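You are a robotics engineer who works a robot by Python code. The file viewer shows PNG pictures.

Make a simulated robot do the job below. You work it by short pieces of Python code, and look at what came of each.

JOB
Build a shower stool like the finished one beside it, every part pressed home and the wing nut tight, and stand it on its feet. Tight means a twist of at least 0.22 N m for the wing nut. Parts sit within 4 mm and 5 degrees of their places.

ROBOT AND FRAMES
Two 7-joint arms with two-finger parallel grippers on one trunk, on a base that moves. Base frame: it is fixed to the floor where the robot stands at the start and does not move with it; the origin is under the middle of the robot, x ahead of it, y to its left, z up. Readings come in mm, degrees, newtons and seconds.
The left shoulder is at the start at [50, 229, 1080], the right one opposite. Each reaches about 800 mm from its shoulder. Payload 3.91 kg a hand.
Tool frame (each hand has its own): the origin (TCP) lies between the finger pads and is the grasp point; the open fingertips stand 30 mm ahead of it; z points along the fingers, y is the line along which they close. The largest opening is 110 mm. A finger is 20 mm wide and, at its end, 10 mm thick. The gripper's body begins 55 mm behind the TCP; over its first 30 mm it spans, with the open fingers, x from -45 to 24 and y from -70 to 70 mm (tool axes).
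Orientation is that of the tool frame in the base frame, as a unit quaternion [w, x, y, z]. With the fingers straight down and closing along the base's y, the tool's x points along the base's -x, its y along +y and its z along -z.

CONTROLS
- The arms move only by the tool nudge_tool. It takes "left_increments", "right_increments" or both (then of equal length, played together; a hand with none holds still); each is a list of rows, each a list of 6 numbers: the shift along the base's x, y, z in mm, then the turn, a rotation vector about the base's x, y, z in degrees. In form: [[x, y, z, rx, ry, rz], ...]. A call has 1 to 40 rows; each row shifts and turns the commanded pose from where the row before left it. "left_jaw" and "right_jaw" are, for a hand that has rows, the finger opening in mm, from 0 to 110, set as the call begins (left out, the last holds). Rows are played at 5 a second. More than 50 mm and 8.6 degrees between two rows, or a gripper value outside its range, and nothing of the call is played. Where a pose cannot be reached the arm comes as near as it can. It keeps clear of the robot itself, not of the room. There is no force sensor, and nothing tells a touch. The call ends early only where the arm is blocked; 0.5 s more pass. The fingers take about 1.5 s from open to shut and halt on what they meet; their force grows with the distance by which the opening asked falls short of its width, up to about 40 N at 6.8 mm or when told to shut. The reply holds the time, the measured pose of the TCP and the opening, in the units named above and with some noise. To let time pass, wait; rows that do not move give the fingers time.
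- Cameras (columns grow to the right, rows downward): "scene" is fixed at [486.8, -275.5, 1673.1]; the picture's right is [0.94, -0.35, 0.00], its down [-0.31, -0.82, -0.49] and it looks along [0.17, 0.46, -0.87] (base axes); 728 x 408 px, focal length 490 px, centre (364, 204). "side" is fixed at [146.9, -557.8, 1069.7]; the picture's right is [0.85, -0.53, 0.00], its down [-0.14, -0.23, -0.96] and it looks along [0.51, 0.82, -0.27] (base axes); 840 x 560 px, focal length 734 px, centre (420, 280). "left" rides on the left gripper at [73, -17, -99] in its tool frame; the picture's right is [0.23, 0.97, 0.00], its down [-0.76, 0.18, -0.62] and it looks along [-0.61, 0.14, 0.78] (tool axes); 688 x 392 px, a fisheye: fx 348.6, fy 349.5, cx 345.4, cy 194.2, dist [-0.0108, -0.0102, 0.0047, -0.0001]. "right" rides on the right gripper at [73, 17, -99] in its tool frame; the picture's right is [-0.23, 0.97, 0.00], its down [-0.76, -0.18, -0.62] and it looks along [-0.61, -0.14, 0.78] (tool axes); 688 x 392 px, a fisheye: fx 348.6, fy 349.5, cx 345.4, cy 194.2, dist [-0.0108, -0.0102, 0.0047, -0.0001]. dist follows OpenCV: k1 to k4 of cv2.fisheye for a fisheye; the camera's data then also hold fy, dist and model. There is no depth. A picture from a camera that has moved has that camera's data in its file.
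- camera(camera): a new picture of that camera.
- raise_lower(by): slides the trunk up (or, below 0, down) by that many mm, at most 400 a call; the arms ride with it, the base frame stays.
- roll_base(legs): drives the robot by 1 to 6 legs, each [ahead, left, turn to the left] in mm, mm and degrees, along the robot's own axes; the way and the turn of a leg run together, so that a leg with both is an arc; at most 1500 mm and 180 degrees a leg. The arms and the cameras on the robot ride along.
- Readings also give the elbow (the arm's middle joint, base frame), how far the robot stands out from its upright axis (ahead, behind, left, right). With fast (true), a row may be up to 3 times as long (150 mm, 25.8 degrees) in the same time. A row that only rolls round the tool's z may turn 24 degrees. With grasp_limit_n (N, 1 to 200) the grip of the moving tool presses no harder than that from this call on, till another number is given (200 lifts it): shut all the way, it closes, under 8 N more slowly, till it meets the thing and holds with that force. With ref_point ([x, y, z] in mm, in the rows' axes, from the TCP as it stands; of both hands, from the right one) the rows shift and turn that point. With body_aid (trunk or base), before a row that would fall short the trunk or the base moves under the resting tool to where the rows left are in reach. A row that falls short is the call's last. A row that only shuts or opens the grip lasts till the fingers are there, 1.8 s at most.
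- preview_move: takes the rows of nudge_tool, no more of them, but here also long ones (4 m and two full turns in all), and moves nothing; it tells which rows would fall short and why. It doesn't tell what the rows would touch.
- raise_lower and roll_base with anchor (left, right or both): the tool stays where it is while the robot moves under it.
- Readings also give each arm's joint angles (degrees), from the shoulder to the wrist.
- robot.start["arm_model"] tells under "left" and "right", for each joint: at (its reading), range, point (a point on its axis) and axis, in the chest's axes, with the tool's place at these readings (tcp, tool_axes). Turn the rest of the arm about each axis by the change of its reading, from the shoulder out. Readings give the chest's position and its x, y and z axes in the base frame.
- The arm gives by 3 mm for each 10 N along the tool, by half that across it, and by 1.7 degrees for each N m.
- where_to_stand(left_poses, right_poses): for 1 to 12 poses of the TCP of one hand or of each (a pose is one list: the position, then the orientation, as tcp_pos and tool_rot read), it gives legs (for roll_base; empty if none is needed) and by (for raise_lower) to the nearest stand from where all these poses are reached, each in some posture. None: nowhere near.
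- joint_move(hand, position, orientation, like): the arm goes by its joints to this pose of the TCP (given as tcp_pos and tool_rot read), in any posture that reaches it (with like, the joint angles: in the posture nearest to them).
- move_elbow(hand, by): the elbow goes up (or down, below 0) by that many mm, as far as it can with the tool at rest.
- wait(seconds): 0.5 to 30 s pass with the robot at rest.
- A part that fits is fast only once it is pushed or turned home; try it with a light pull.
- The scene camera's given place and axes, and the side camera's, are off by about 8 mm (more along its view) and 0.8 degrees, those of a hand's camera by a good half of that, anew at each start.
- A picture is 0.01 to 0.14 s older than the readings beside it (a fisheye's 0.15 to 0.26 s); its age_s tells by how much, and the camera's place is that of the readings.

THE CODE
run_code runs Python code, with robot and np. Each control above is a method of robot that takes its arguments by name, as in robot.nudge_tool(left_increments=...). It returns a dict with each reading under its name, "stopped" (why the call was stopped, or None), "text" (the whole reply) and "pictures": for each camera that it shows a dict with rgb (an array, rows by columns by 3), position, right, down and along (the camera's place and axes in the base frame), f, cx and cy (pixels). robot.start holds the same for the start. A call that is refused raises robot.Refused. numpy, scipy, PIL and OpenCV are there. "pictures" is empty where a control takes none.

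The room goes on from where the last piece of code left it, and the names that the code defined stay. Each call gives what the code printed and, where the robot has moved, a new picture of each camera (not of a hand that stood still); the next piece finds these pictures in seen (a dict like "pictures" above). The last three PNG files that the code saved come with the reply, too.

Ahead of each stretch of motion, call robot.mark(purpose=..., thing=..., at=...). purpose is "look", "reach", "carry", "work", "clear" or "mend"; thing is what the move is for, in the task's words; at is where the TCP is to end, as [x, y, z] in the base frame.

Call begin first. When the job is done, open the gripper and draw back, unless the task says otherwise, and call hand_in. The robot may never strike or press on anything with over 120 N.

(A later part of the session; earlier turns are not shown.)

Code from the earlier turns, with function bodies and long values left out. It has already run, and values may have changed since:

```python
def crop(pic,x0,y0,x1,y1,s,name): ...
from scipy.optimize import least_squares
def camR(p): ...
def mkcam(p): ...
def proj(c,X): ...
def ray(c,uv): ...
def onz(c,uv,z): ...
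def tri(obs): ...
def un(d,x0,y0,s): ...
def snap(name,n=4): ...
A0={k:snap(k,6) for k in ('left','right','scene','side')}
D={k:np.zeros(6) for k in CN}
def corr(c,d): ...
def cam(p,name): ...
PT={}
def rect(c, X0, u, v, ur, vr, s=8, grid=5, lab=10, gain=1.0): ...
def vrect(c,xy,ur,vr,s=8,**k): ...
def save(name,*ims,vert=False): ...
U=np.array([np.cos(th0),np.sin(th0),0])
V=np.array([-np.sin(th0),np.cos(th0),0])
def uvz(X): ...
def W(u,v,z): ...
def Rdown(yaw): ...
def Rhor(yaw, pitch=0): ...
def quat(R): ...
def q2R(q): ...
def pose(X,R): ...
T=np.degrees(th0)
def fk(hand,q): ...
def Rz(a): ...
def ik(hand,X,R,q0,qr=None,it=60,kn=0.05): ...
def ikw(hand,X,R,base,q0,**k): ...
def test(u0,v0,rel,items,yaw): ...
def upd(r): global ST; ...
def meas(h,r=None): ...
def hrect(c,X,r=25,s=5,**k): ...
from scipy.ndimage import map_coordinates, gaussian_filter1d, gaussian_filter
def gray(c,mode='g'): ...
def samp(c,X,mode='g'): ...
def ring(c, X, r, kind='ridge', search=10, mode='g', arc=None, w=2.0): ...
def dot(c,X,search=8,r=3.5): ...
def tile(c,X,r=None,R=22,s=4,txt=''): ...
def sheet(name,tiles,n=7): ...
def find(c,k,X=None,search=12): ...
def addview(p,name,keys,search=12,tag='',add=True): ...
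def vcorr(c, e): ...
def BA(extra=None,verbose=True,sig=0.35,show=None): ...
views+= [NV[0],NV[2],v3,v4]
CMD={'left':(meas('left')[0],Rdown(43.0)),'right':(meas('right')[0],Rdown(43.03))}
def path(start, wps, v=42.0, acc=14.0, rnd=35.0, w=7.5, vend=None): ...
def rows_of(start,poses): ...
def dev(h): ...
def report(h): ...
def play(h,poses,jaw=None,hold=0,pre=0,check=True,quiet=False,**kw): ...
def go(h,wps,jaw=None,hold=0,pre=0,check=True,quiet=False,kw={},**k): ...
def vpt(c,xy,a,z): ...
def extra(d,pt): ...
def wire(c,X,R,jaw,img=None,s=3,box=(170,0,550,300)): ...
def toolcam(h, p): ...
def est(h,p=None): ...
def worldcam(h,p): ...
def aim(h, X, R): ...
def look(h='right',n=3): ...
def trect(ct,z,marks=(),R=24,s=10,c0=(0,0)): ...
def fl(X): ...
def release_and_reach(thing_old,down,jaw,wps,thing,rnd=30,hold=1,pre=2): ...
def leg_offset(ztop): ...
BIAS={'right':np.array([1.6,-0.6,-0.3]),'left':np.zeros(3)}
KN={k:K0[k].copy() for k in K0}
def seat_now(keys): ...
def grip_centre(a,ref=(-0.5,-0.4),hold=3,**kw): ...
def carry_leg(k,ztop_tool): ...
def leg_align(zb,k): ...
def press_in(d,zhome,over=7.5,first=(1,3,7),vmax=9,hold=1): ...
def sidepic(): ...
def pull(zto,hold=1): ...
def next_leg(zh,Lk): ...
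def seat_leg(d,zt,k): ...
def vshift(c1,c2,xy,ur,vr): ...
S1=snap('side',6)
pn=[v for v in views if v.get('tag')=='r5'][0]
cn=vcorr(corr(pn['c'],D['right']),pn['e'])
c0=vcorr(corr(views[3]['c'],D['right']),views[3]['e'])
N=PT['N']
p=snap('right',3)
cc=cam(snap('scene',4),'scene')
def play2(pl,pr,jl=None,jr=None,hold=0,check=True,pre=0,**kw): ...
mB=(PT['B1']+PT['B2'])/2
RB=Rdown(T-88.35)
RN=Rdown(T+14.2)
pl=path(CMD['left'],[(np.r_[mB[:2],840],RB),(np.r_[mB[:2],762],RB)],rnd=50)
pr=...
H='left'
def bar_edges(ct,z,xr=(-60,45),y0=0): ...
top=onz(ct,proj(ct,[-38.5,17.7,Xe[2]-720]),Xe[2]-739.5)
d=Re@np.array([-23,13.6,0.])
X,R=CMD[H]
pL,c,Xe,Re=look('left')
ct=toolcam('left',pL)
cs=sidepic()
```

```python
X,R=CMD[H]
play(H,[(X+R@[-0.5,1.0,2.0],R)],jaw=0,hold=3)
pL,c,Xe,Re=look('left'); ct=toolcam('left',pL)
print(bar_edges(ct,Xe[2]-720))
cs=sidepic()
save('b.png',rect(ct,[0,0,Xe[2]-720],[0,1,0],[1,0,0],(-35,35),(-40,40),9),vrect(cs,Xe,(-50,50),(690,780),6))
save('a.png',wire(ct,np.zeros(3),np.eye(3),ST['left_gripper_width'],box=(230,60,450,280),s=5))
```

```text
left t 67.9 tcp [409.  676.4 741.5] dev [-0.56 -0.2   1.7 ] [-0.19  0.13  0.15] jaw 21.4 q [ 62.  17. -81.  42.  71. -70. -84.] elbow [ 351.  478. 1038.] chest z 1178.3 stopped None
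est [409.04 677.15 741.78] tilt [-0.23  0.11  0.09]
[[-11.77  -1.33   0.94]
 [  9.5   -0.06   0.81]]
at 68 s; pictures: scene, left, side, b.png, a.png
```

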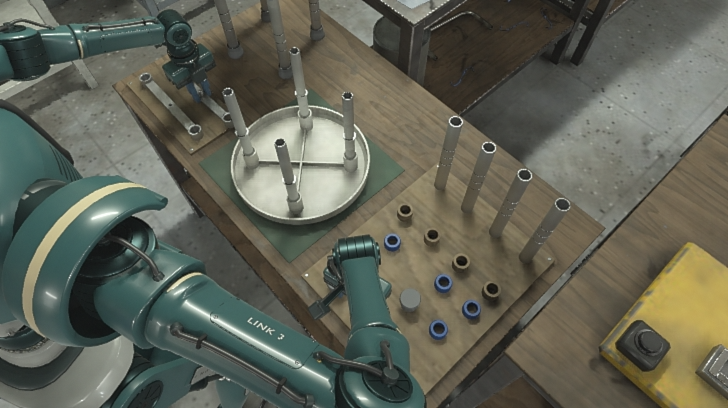

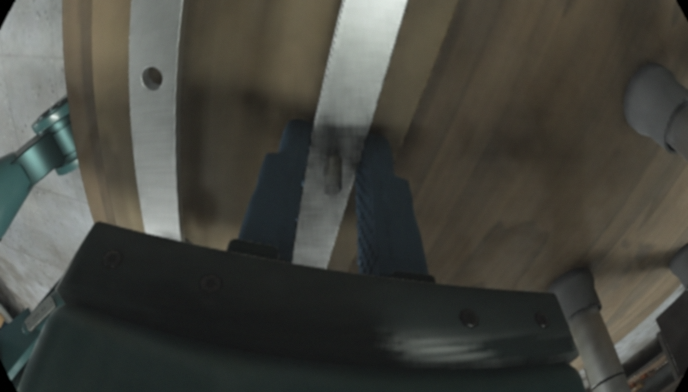

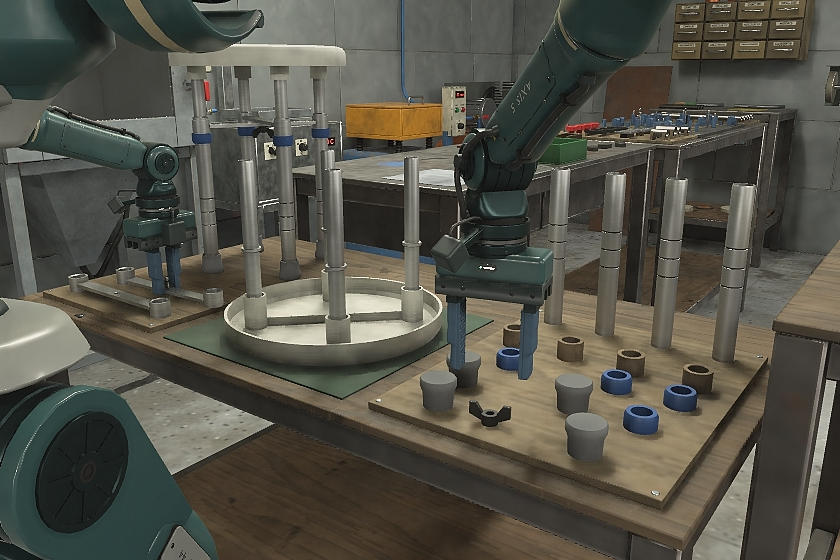

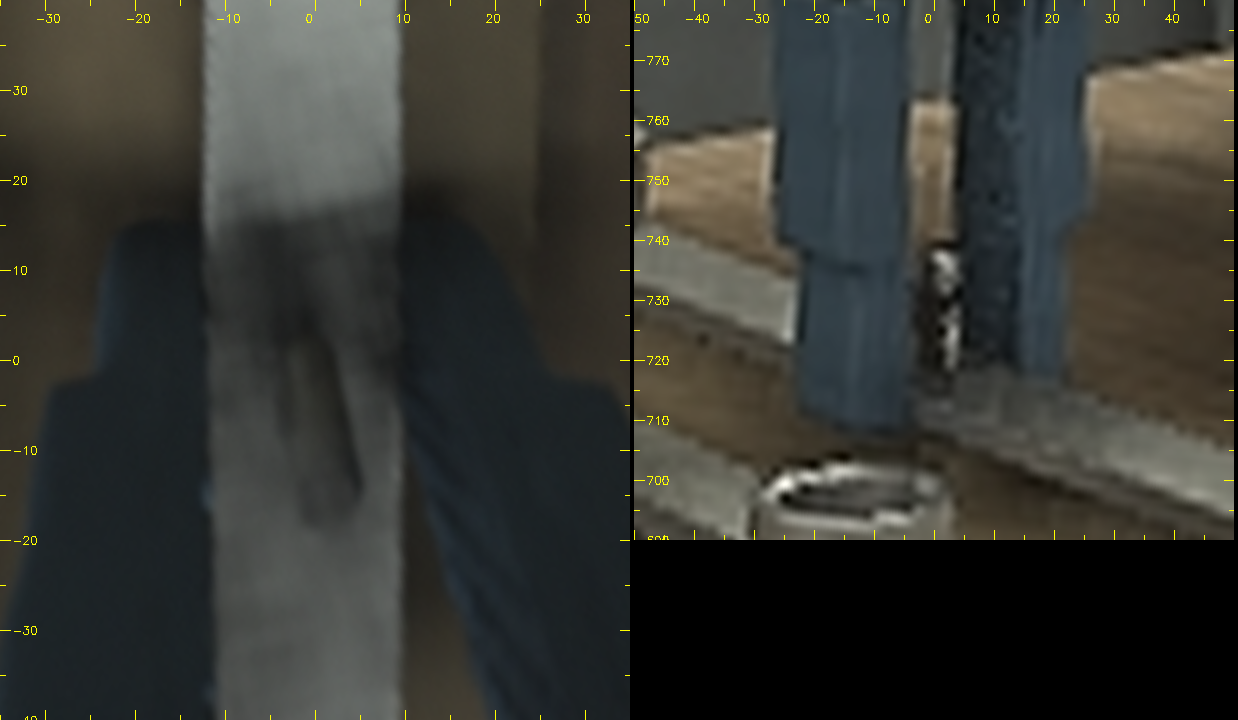

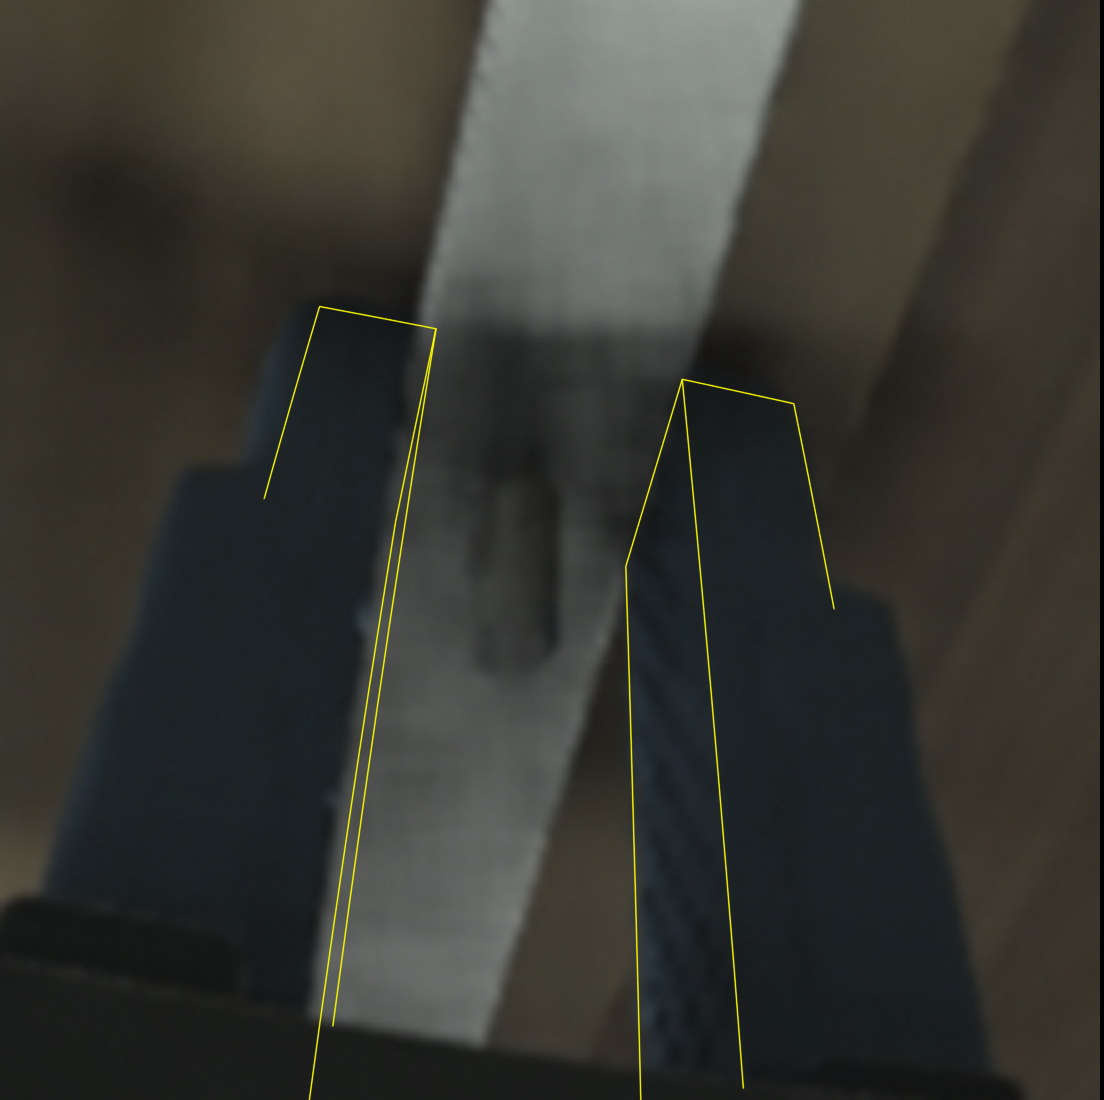

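```python
X,R=CMD[H]; zs=Xe[2]-710.3; print(zs)
CEN=np.array([582.3,384.2,0]); RB1=Rdown(-23.4)
robot.mark(purpose='carry',thing='brace with stud',at=[582.3,384.2,864])
go(H,[(X+[0,0,110],R),(np.r_[X[:2]+[10,-25],1012],Rdown(T-75)),(CEN+[0,0,1012],RB1),(CEN+[0,0,954.3+zs+6],RB1)],rnd=[60,70,12],hold=2)
pL,c,Xe,Re=look('left'); ct=toolcam('left',pL)
ps=snap('side',4); cs=cam(ps,'side'); pc=snap('scene',4); cc=cam(pc,'scene')
tl=[]
for sg in (-1,1):
    a=ring(ct,[0,116*sg,Xe[2]-954.3],9.7,'ridge',7,w=.9); print(a); tl.append(trect(ct,a[0][2],[(a[0],a[1],(255,0,0))],c0=a[0][:2],R=20,s=8))
save('a.png',*tl,rect(ct,[0,0,zs-9.7],[0,1,0],[1,0,0],(-25,25),(-30,30),9,gain=1.3))
save('b.png',*[vrect(cs,KN[k],(-35,35),(925,1000),8) for k in ('KA','KC')])
```

```text
31.479053981448374
left t 72.0 tcp [581.9 383.4 993.7] dev [-0.4  -0.8   1.92] [-0.02 -0.11 -0.03] jaw 21.4 q [ 86. -18. -78.  43.  77. -96.  -6.] elbow [ 435.  308. 1156.] chest z 1173.9 stopped None
est [581.6  383.33 993.71] tilt [-0.07 -0.08  0.03]
(array([  -1.24, -117.19,   39.41]), np.float64(9.632693154576476), np.float64(0.006933207988921275), np.float64(0.9861111111111112))
(array([ -1.57, 118.33,  39.41]), np.float64(9.543149390677403), np.float64(0.09762750832964429), np.float64(1.0))
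at 72 s; pictures: scene, left, side, a.png, b.png
```

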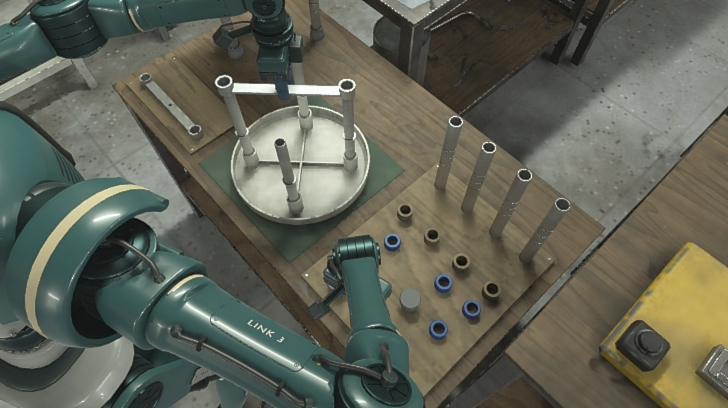

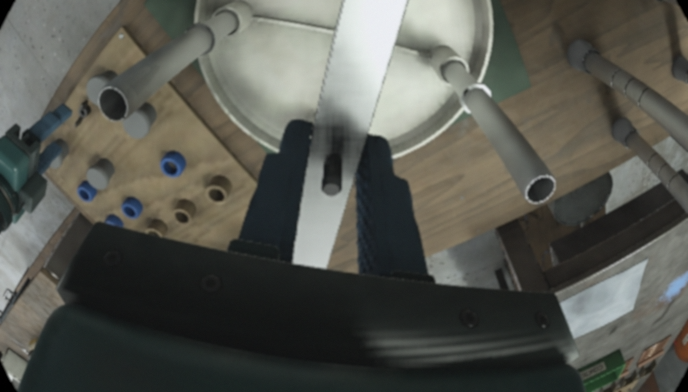

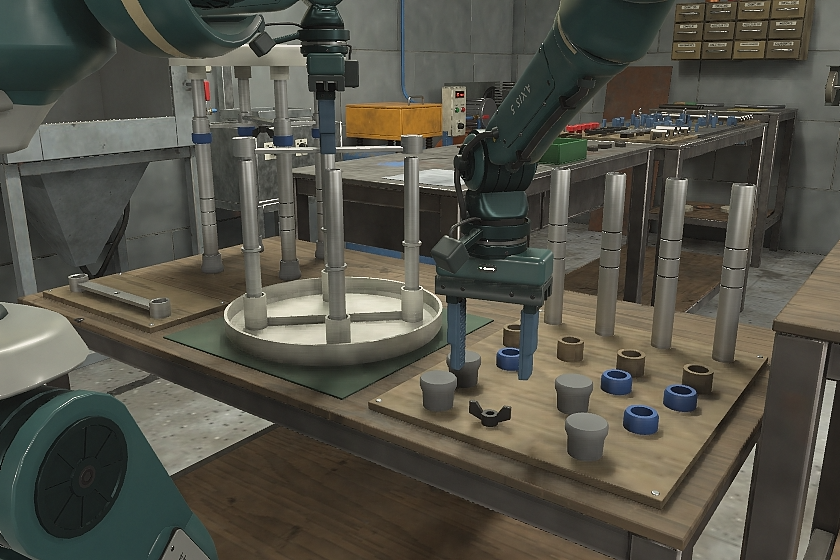

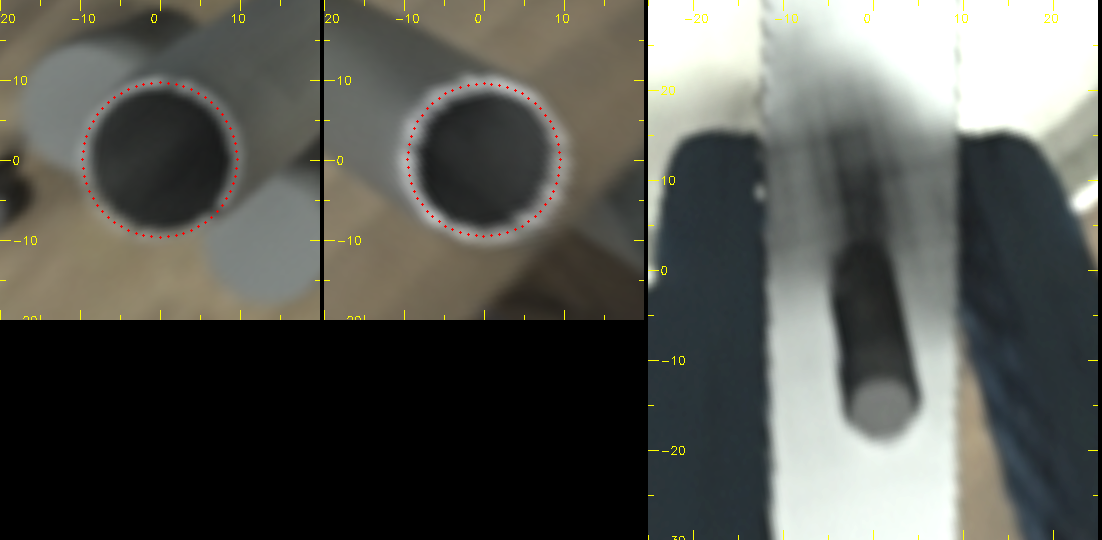

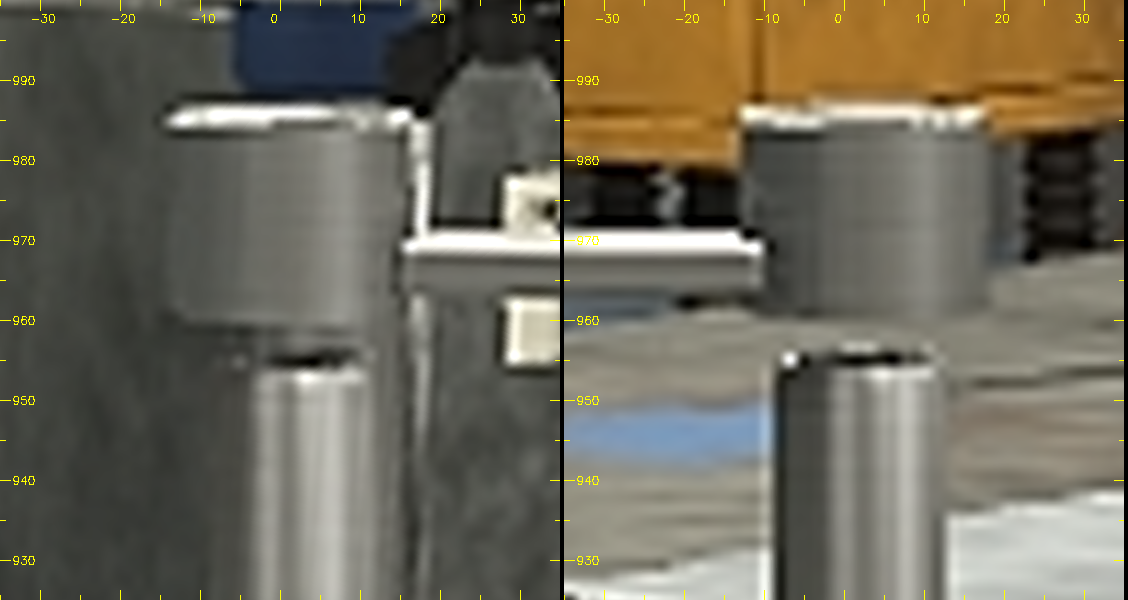

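```python
def bar_dir(ct,z,xs=np.r_[np.arange(-55,-22,1.),np.arange(20,42,1.)],pol=None):
    out=[]
    for sg in (-1,1):
        ys=-1.2+sg*10.8+np.arange(-2,2.01,.05); A,Bm=np.meshgrid(xs,ys,indexing='ij')
        I=samp(ct,np.stack([A,Bm,A*0+z],-1)); g=np.abs(gaussian_filter1d(I,6,axis=1,order=1,mode='nearest')); i=g.argmax(1)
        print(sg,np.round(ys[i][::4],1))
bar_dir(ct,zs-9.7)
SL=[ring(cc,np.r_[KN[k][:2],986.2],13.5,'ridge',5,w=2.)for k in ('KA','KC')]
print(SL); e=SL[1][0]-SL[0][0]; print('sleeves',(SL[0][0]+SL[1][0])/2,np.degrees(np.arctan2(e[1],e[0])),np.linalg.norm(e))
kd=ring(cc,np.r_[KN['KD'][:2],954.3],9.7,'ridge',5,w=2.); print('KD top',kd)
print('tool yaw',np.degrees(np.arctan2(-Re[1,0],-Re[0,0])))
c=worldcam('left',pL)[0]
print([ring(c,np.r_[KN[k][:2],956.1],9.7,'ridge',5,w=.9)[0] for k in ('KD','KB')])
save('a.png',*[rect(cc,np.r_[KN[k][:2],z],-V,U,(-40,40),(-40,40),5) for k,z in (('KA',986.2),('KC',986.2),('KD',954.3))])
```

```text
-1 [-10.6 -10.5 -10.5 -10.7 -10.9 -10.9 -10.9 -11.3 -11.3 -12.4 -12.6 -12.6 -12.4 -12.6]
1 [ 9.2  9.2  9.3  9.3  9.2  9.4  9.3  9.3  9.2 10.1  8.9  8.9  9.   9. ]
[(array([475.86, 427.91, 986.2 ]), np.float64(14.133590018699778), np.float64(0.19835761769186888), np.float64(1.0)), (array([688.93, 335.87, 986.2 ]), np.float64(13.847258431771042), np.float64(0.22060189001589592), np.float64(1.0))]
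sleeves [582.4  381.89 986.2 ] -23.364281437711107 232.09375671008928
KD top (array([536.78, 278.99, 954.3 ]), np.float64(10.128549557891063), np.float64(0.28464271667403107), np.float64(0.875))
tool yaw -23.374923870334793
[array([535.91, 276.78, 956.1 ]), array([628.37, 490.09, 956.1 ])]
at 72 s; pictures: a.png
```

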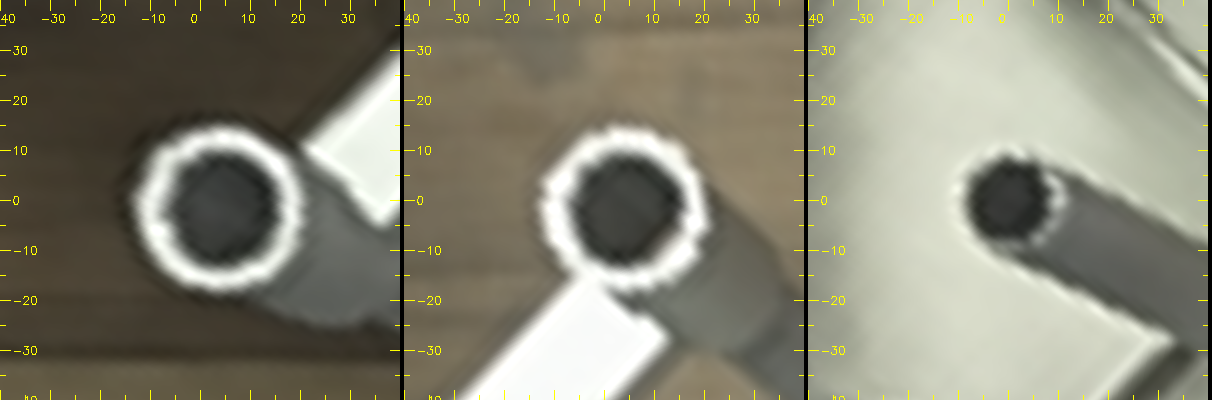

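```python
X,R=CMD[H]; X1=X+R@[-0.2,1.9,0]
play(H,[(X1-[0,0,q],R) for q in (0.5,2,5,9,14,20)],hold=1)
pL,c,Xe,Re=look('left'); ct=toolcam('left',pL)
for sg in (-1,1): print(ring(ct,[0,116*sg,Xe[2]-956.1],9.7,'ridge',7,w=.9))
cs=sidepic(); save('b.png',*[vrect(cs,KN[k],(-35,35),(915,990),8) for k in ('KA','KC')])
```

```text
left t 73.6 tcp [582.1 385.9 973.5] dev [-1.14  0.04  1.72] [-0.14 -0.09 -0.03] jaw 21.4 q [ 84. -19. -79.  42.  76. -94.  -7.] elbow [ 435.  312. 1152.] chest z 1173.9 stopped None
est [581.9  385.68 972.87] tilt [-0.1  -0.09 -0.01]
(array([   0.79, -117.26,   16.77]), np.float64(9.337269982524925), np.float64(0.08631598746765334), np.float64(1.0))
(array([  0.38, 112.74,  16.77]), np.float64(9.322248076541708), np.float64(0.09699068658674648), np.float64(1.0))
at 74 s; pictures: scene, left, side, b.png
```

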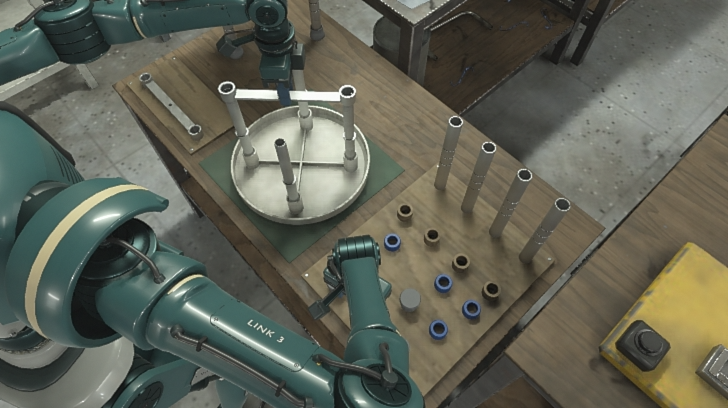

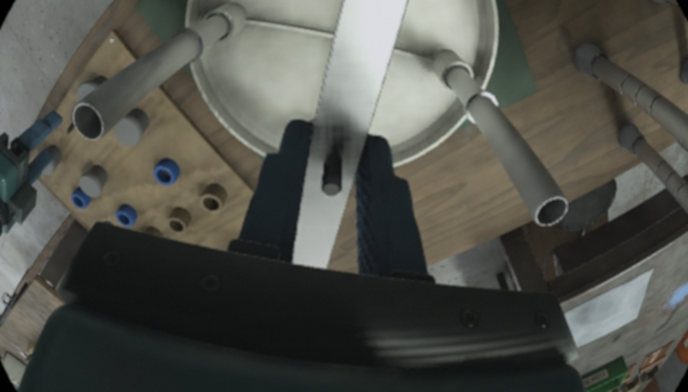

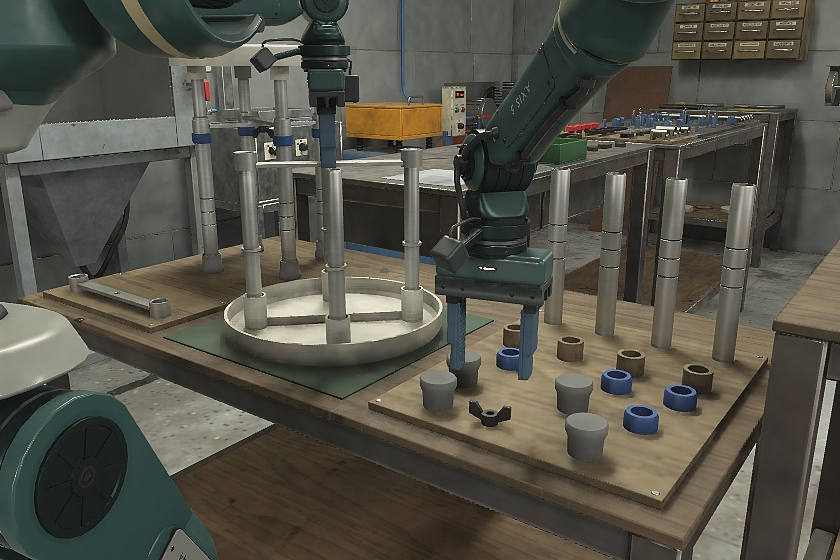

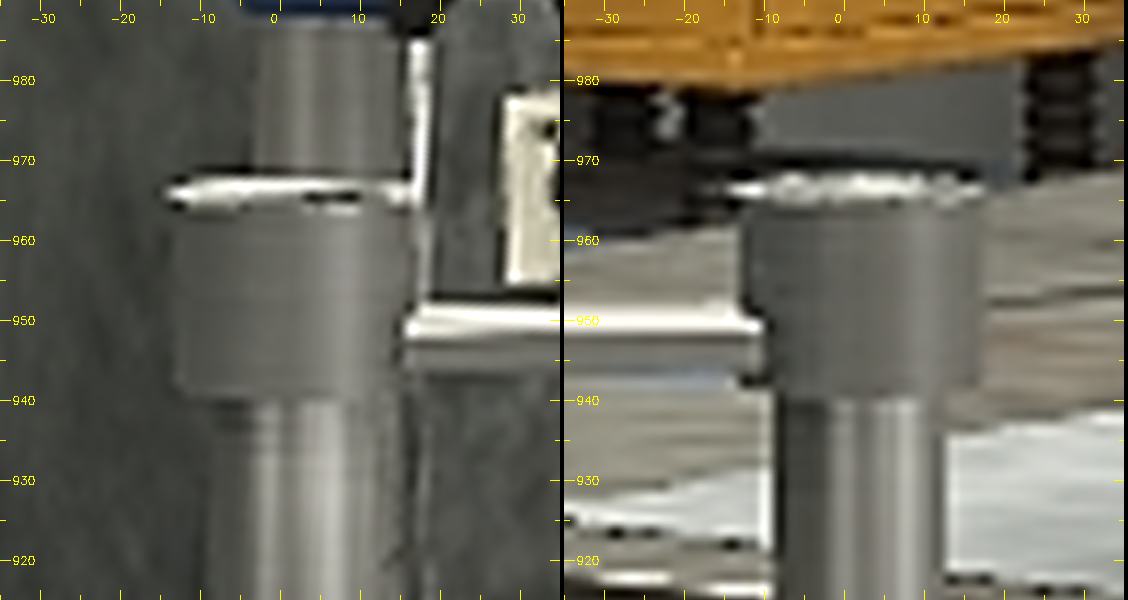

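```python
X,R=CMD[H]; X1=X+R@[0,-0.7,0]
robot.mark(purpose='work',thing='brace with stud',at=[582.3,384.2,864])
zh=864.0
zs_=[X[2]-q for q in (8,22,38,54,70,84)]+[874,868,864,860,857,855]
play(H,[(np.r_[X1[:2],z],R) for z in zs_],hold=1)
pL,c,Xe,Re=look('left'); ct=toolcam('left',pL)
c1=sidepic(); save('b.png',*[vrect(c1,KN[k],(-35,35),(805,880),8) for k in ('KA','KC')])
save('a.png',rect(ct,[0,0,zs-9.7],[0,1,0],[1,0,0],(-25,25),(-30,30),9,gain=1.3))
```

```text
left t 76.3 tcp [582.2 385.6 862. ] dev [-0.76  0.38  7.  ] [-0.14 -0.09 -0.03] jaw 21.4 q [ 72. -22. -83.  31.  70. -83. -13.] elbow [ 426.  287. 1096.] chest z 1175.6 stopped None
est [582.31 385.47 862.52] tilt [-0.08 -0.09  0.02]
at 76 s; pictures: scene, left, side, b.png, a.png
```

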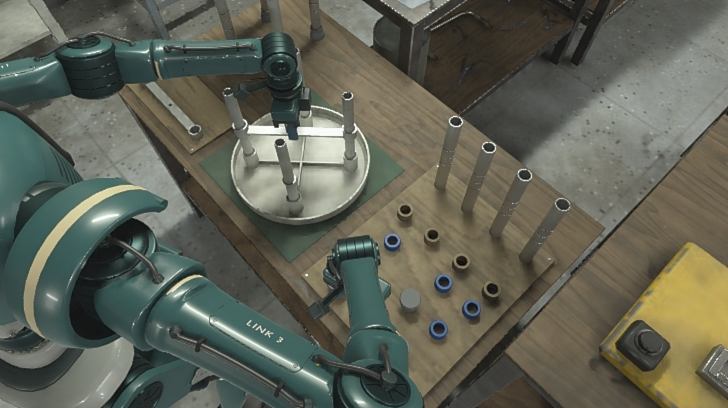

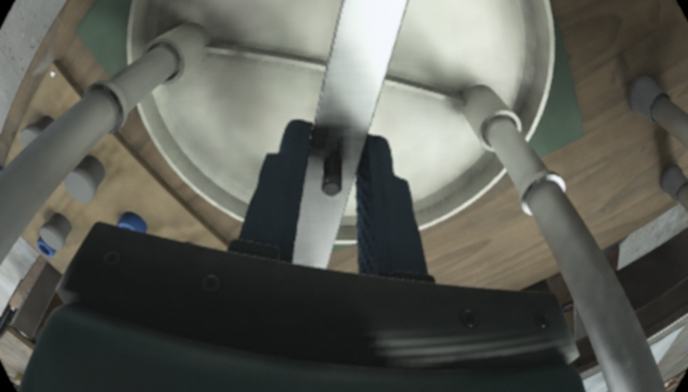

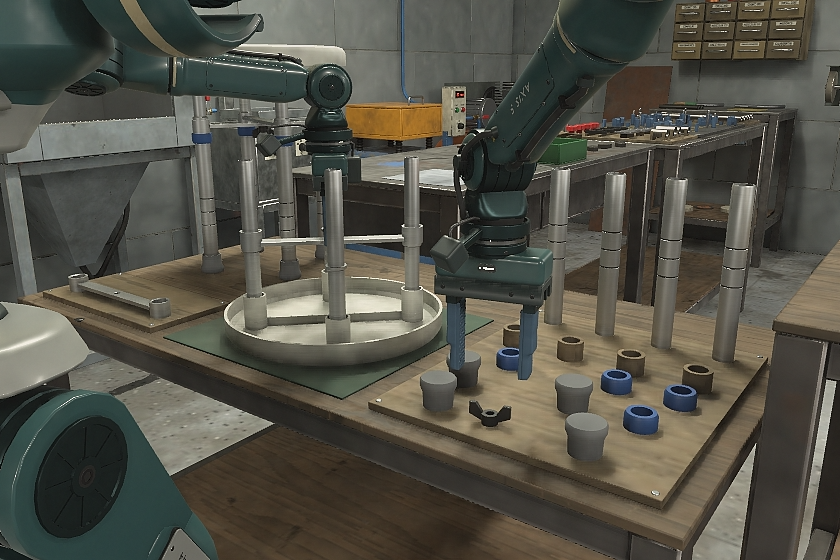

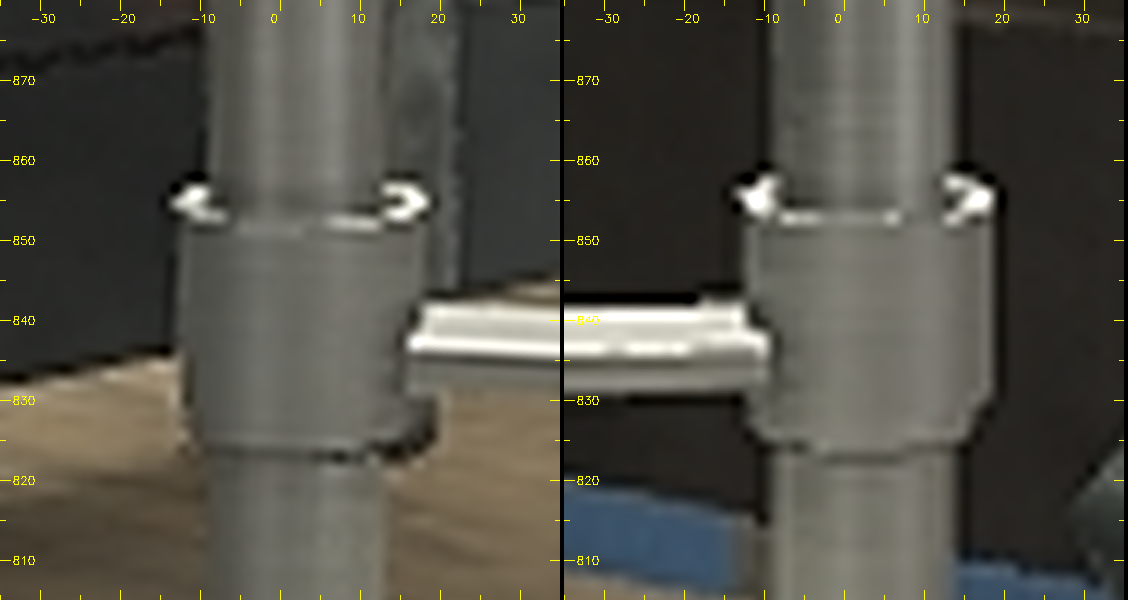

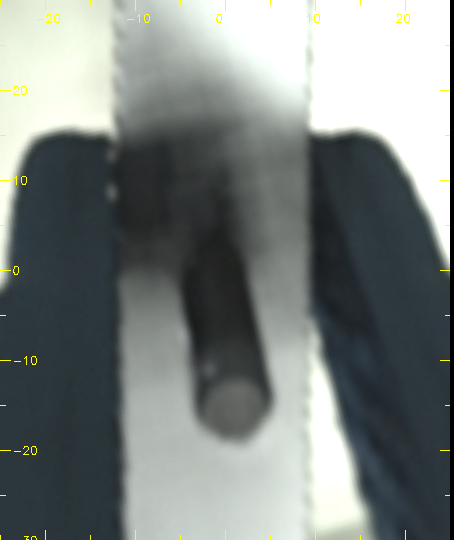

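```python
pull(867.0); print(est(H)[0]); c2=sidepic()
for k in ('KA','KC'):
    print(k,'sleeve',vshift(c1,c2,KN[k],(-15,20),(845,862)),'socket',vshift(c1,c2,KN[k],(-22,25),(745,770)))
save('b.png',*[vrect(c_,KN[k],(-25,30),(745,880),5) for k in ('KA','KC') for c_ in (c1,c2)])
```

```text
left t 77.2 tcp [582.4 384.7 869.3] dev [-0.56 -0.52  2.3 ] [-0.11  0.02 -0.03] jaw 21.4 q [ 73. -22. -82.  33.  70. -84. -12.] elbow [ 425.  288. 1097.] chest z 1174.5 stopped None
[582.98 384.9  868.43]
KA sleeve [-1.54 -4.25] socket [ 0.03 -0.  ]
KC sleeve [ 0.84 -3.51] socket [0.   0.02]
at 77 s; pictures: scene, left, side, b.png
```

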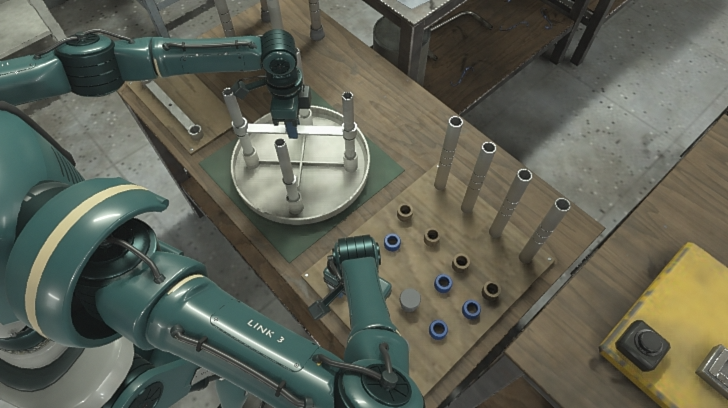

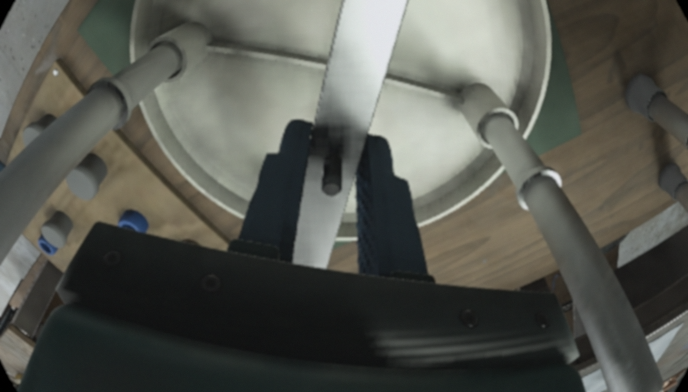

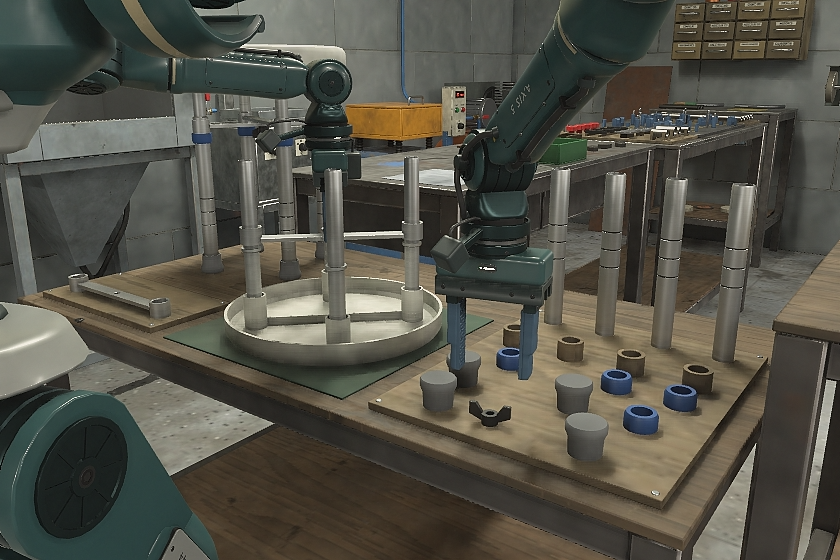

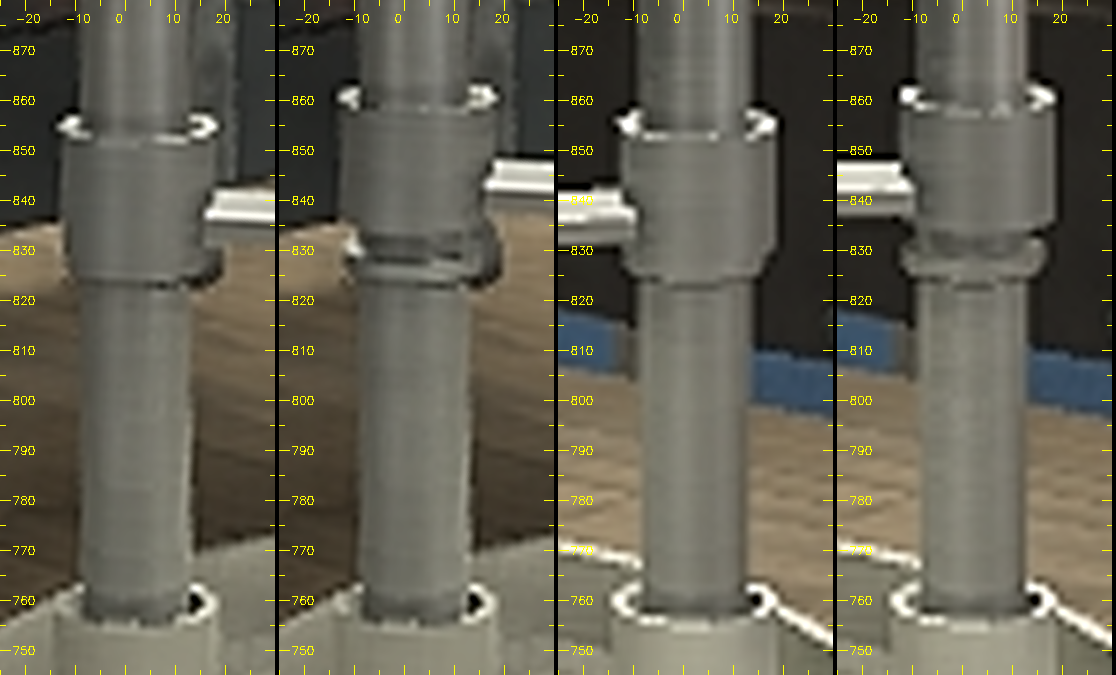

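```python
X,R=CMD[H]
robot.mark(purpose='work',thing='brace with stud',at=[582.3,384.2,862])
zs_=[877,889,896,896,889,878,868,862,857,853,850,848]
play(H,[(np.r_[X[:2],z],R) for z in zs_],hold=2)
pL,c,Xe,Re=look('left'); ct=toolcam('left',pL); c1=sidepic()
save('a.png',rect(ct,[0,0,zs-9.7],[0,1,0],[1,0,0],(-25,25),(-30,30),9,gain=1.3))
X,R=CMD[H]
play(H,[(np.r_[X[:2],z],R) for z in (854,860,864,866)],hold=1); print(est(H)[0]); c2=sidepic()
for k in ('KA','KC'): print(k,'socket',vshift(c1,c2,KN[k],(-22,25),(745,770)))
save('b.png',*[vrect(c_,KN[k],(-25,30),(745,880),5) for k in ('KA','KC') for c_ in (c1,c2)])
```

```text
left t 80.1 tcp [582.7 386.  861.2] dev [-0.26  0.78 13.2 ] [ 0.11 -0.02 -0.14] jaw 21.4 q [ 72. -23. -83.  30.  70. -83. -13.] elbow [ 424.  285. 1094.] chest z 1177.1 stopped None
est [582.45 386.15 861.25] tilt [ 0.09 -0.1  -0.08]
left t 81.4 tcp [582.2 385.1 867.5] dev [-0.76 -0.12  1.5 ] [ 0.    0.   -0.03] jaw 21.4 q [ 73. -22. -83.  33.  70. -84. -12.] elbow [ 428.  291. 1095.] chest z 1176.8 stopped None
[582.37 385.42 867.33]
KA socket [-0.04 -0.01]
KC socket [ 0.02 -0.01]
at 81 s; pictures: scene, side, a.png, b.png
```

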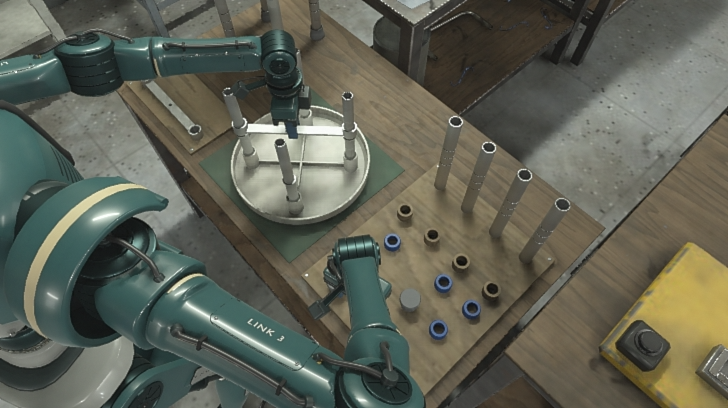

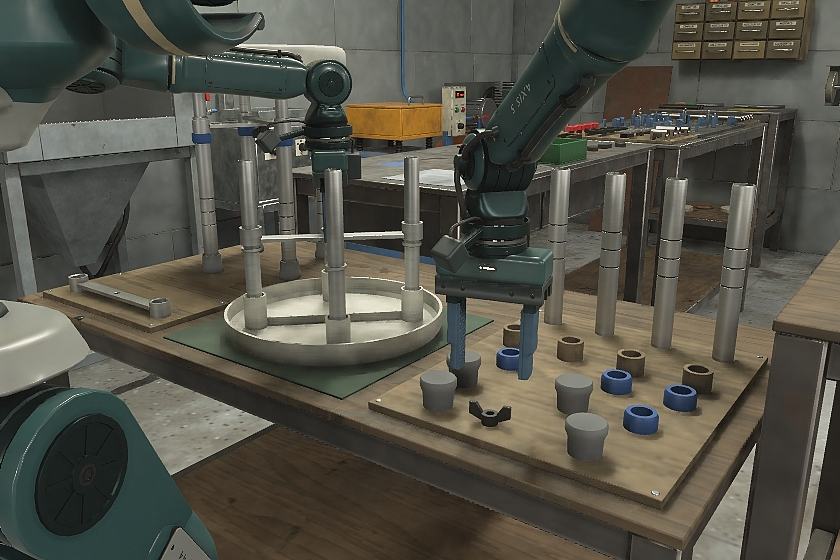

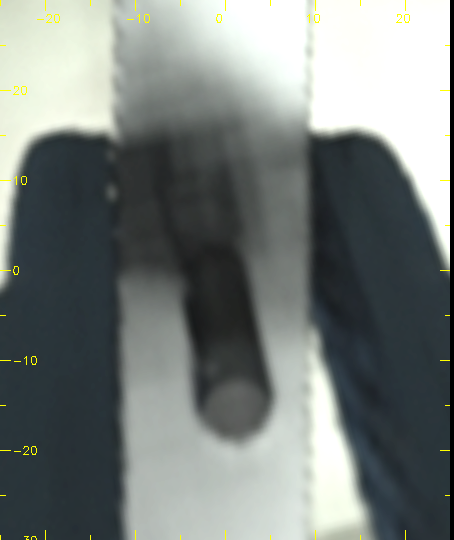

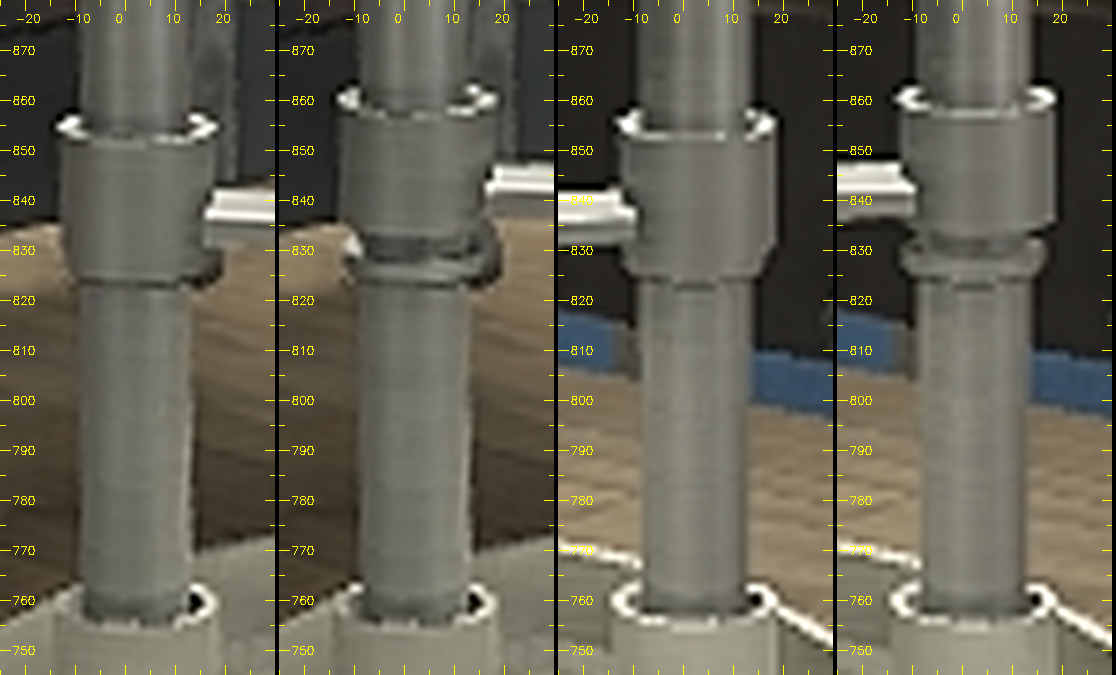

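```python
X,R=CMD[H]
play(H,[(np.r_[X[:2],z],R) for z in (862,859.5)],quiet=True)
X,R=CMD[H]
mH=(PT['H1']+PT['H2'])/2; RH=Rdown(T-90.29)
robot.mark(purpose='reach',thing='brace with hole',at=fl(np.r_[mH[:2],751]))
go(H,[(np.r_[X[:2],1025],R),(np.r_[mH[:2]+[20,-30],1010],Rdown(T-82)),(np.r_[mH[:2],860],RH),(np.r_[mH[:2],768],RH)],rnd=[35,90,50],jaw=46,pre=2,hold=1)
pL,c,Xe,Re=look('left'); ct=toolcam('left',pL)
print(bar_edges(ct,Xe[2]-726)); hh=ring(ct,[0,0,Xe[2]-726],4.5,'up',8,w=1); print(hh)
save('b.png',rect(ct,[0,0,Xe[2]-726],[0,1,0],[1,0,0],(-60,60),(-70,50),6))
```

```text
left t 87.3 tcp [328.9 665.7 768.4] dev [ 1.02 -0.35  0.4 ] [0.06 0.09 0.18] jaw 46.2 q [ 60.  38. -82.  74.  70. -74. -73.] elbow [ 276.  559. 1047.] chest z 1175.9 stopped None
est [328.96 665.27 768.29] tilt [0.08 0.06 0.22]
[[-11.15   0.34   1.  ]
 [ 10.67   0.31   1.  ]]
(array([ 5.46, -0.19, 42.29]), np.float64(4.591177816961441), np.float64(0.1024710056692344), np.float64(0.9027777777777778))
at 87 s; pictures: scene, left, side, b.png
```

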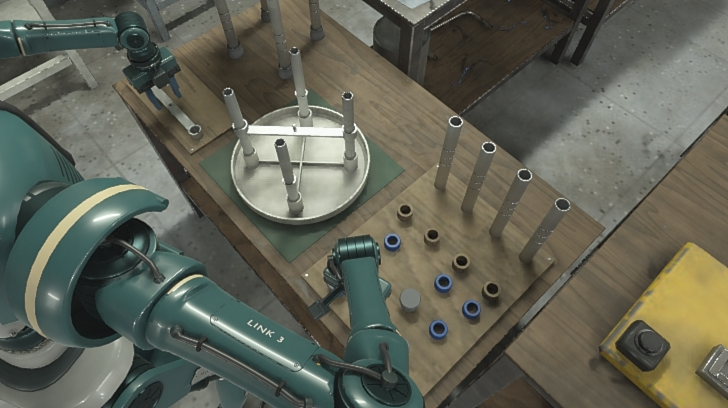

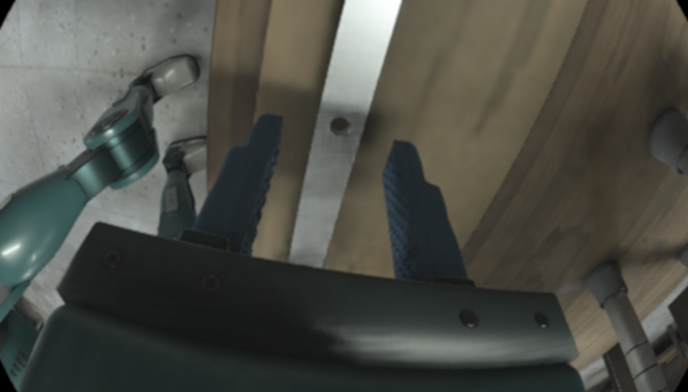

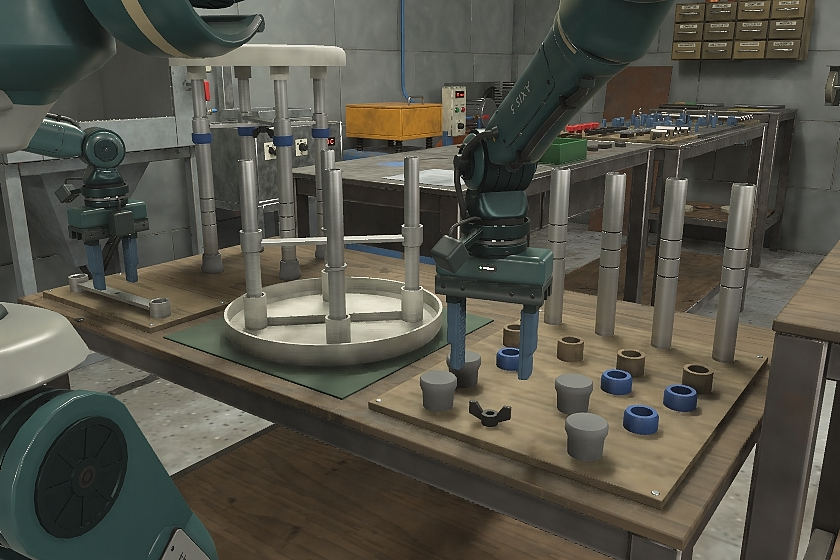

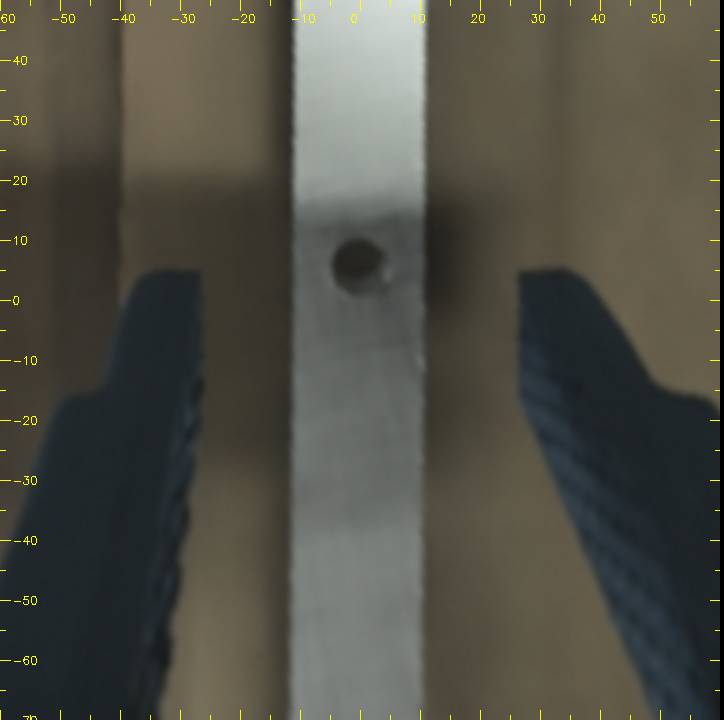

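```python
X,R=CMD[H]; R2=R@Rz(0.3); X1=X+R@[4.2,1.0,0]
go(H,[(np.r_[X1[:2],764],R2),(np.r_[X1[:2],749.6],R2)],rnd=4,v=10,acc=6,hold=1)
Xe,Re=est(H); print(Xe)
assert 748.5<Xe[2]<752.2
play(H,[],jaw=0,hold=4)
pL,c,Xe,Re=look('left'); ct=toolcam('left',pL); zs=Xe[2]-710.3
hh=ring(ct,[0,0,Xe[2]-726],4.5,'up',5,w=1); print(hh,zs)
save('a.png',rect(ct,[0,0,Xe[2]-726],[0,1,0],[1,0,0],(-35,35),(-40,40),9,gain=1.3),vrect(sidepic(),Xe,(-50,50),(690,780),6))
```

```text
left t 88.2 tcp [327.9 670.2 751.8] dev [ 0.64 -0.12  2.2 ] [ 0.06  0.09 -0.09] jaw 46.2 q [ 59.  36. -82.  71.  70. -72. -75.] elbow [ 276.  554. 1043.] chest z 1175.9 stopped None
[328.66 670.23 751.23]
left t 89.6 tcp [328.  670.1 752. ] dev [ 0.74 -0.22  2.4 ] [ 0.16  0.03 -0.09] jaw 21.2 q [ 59.  36. -82.  71.  70. -72. -75.] elbow [ 276.  554. 1043.] chest z 1175.9 stopped None
est [328.74 670.18 751.42] tilt [0.02 0.06 0.01]
(array([ 0.49, -1.39, 25.42]), np.float64(4.731096565095185), np.float64(0.1030501987696173), np.float64(0.9166666666666666)) 41.11715231525602
at 90 s; pictures: scene, left, side, a.png
```

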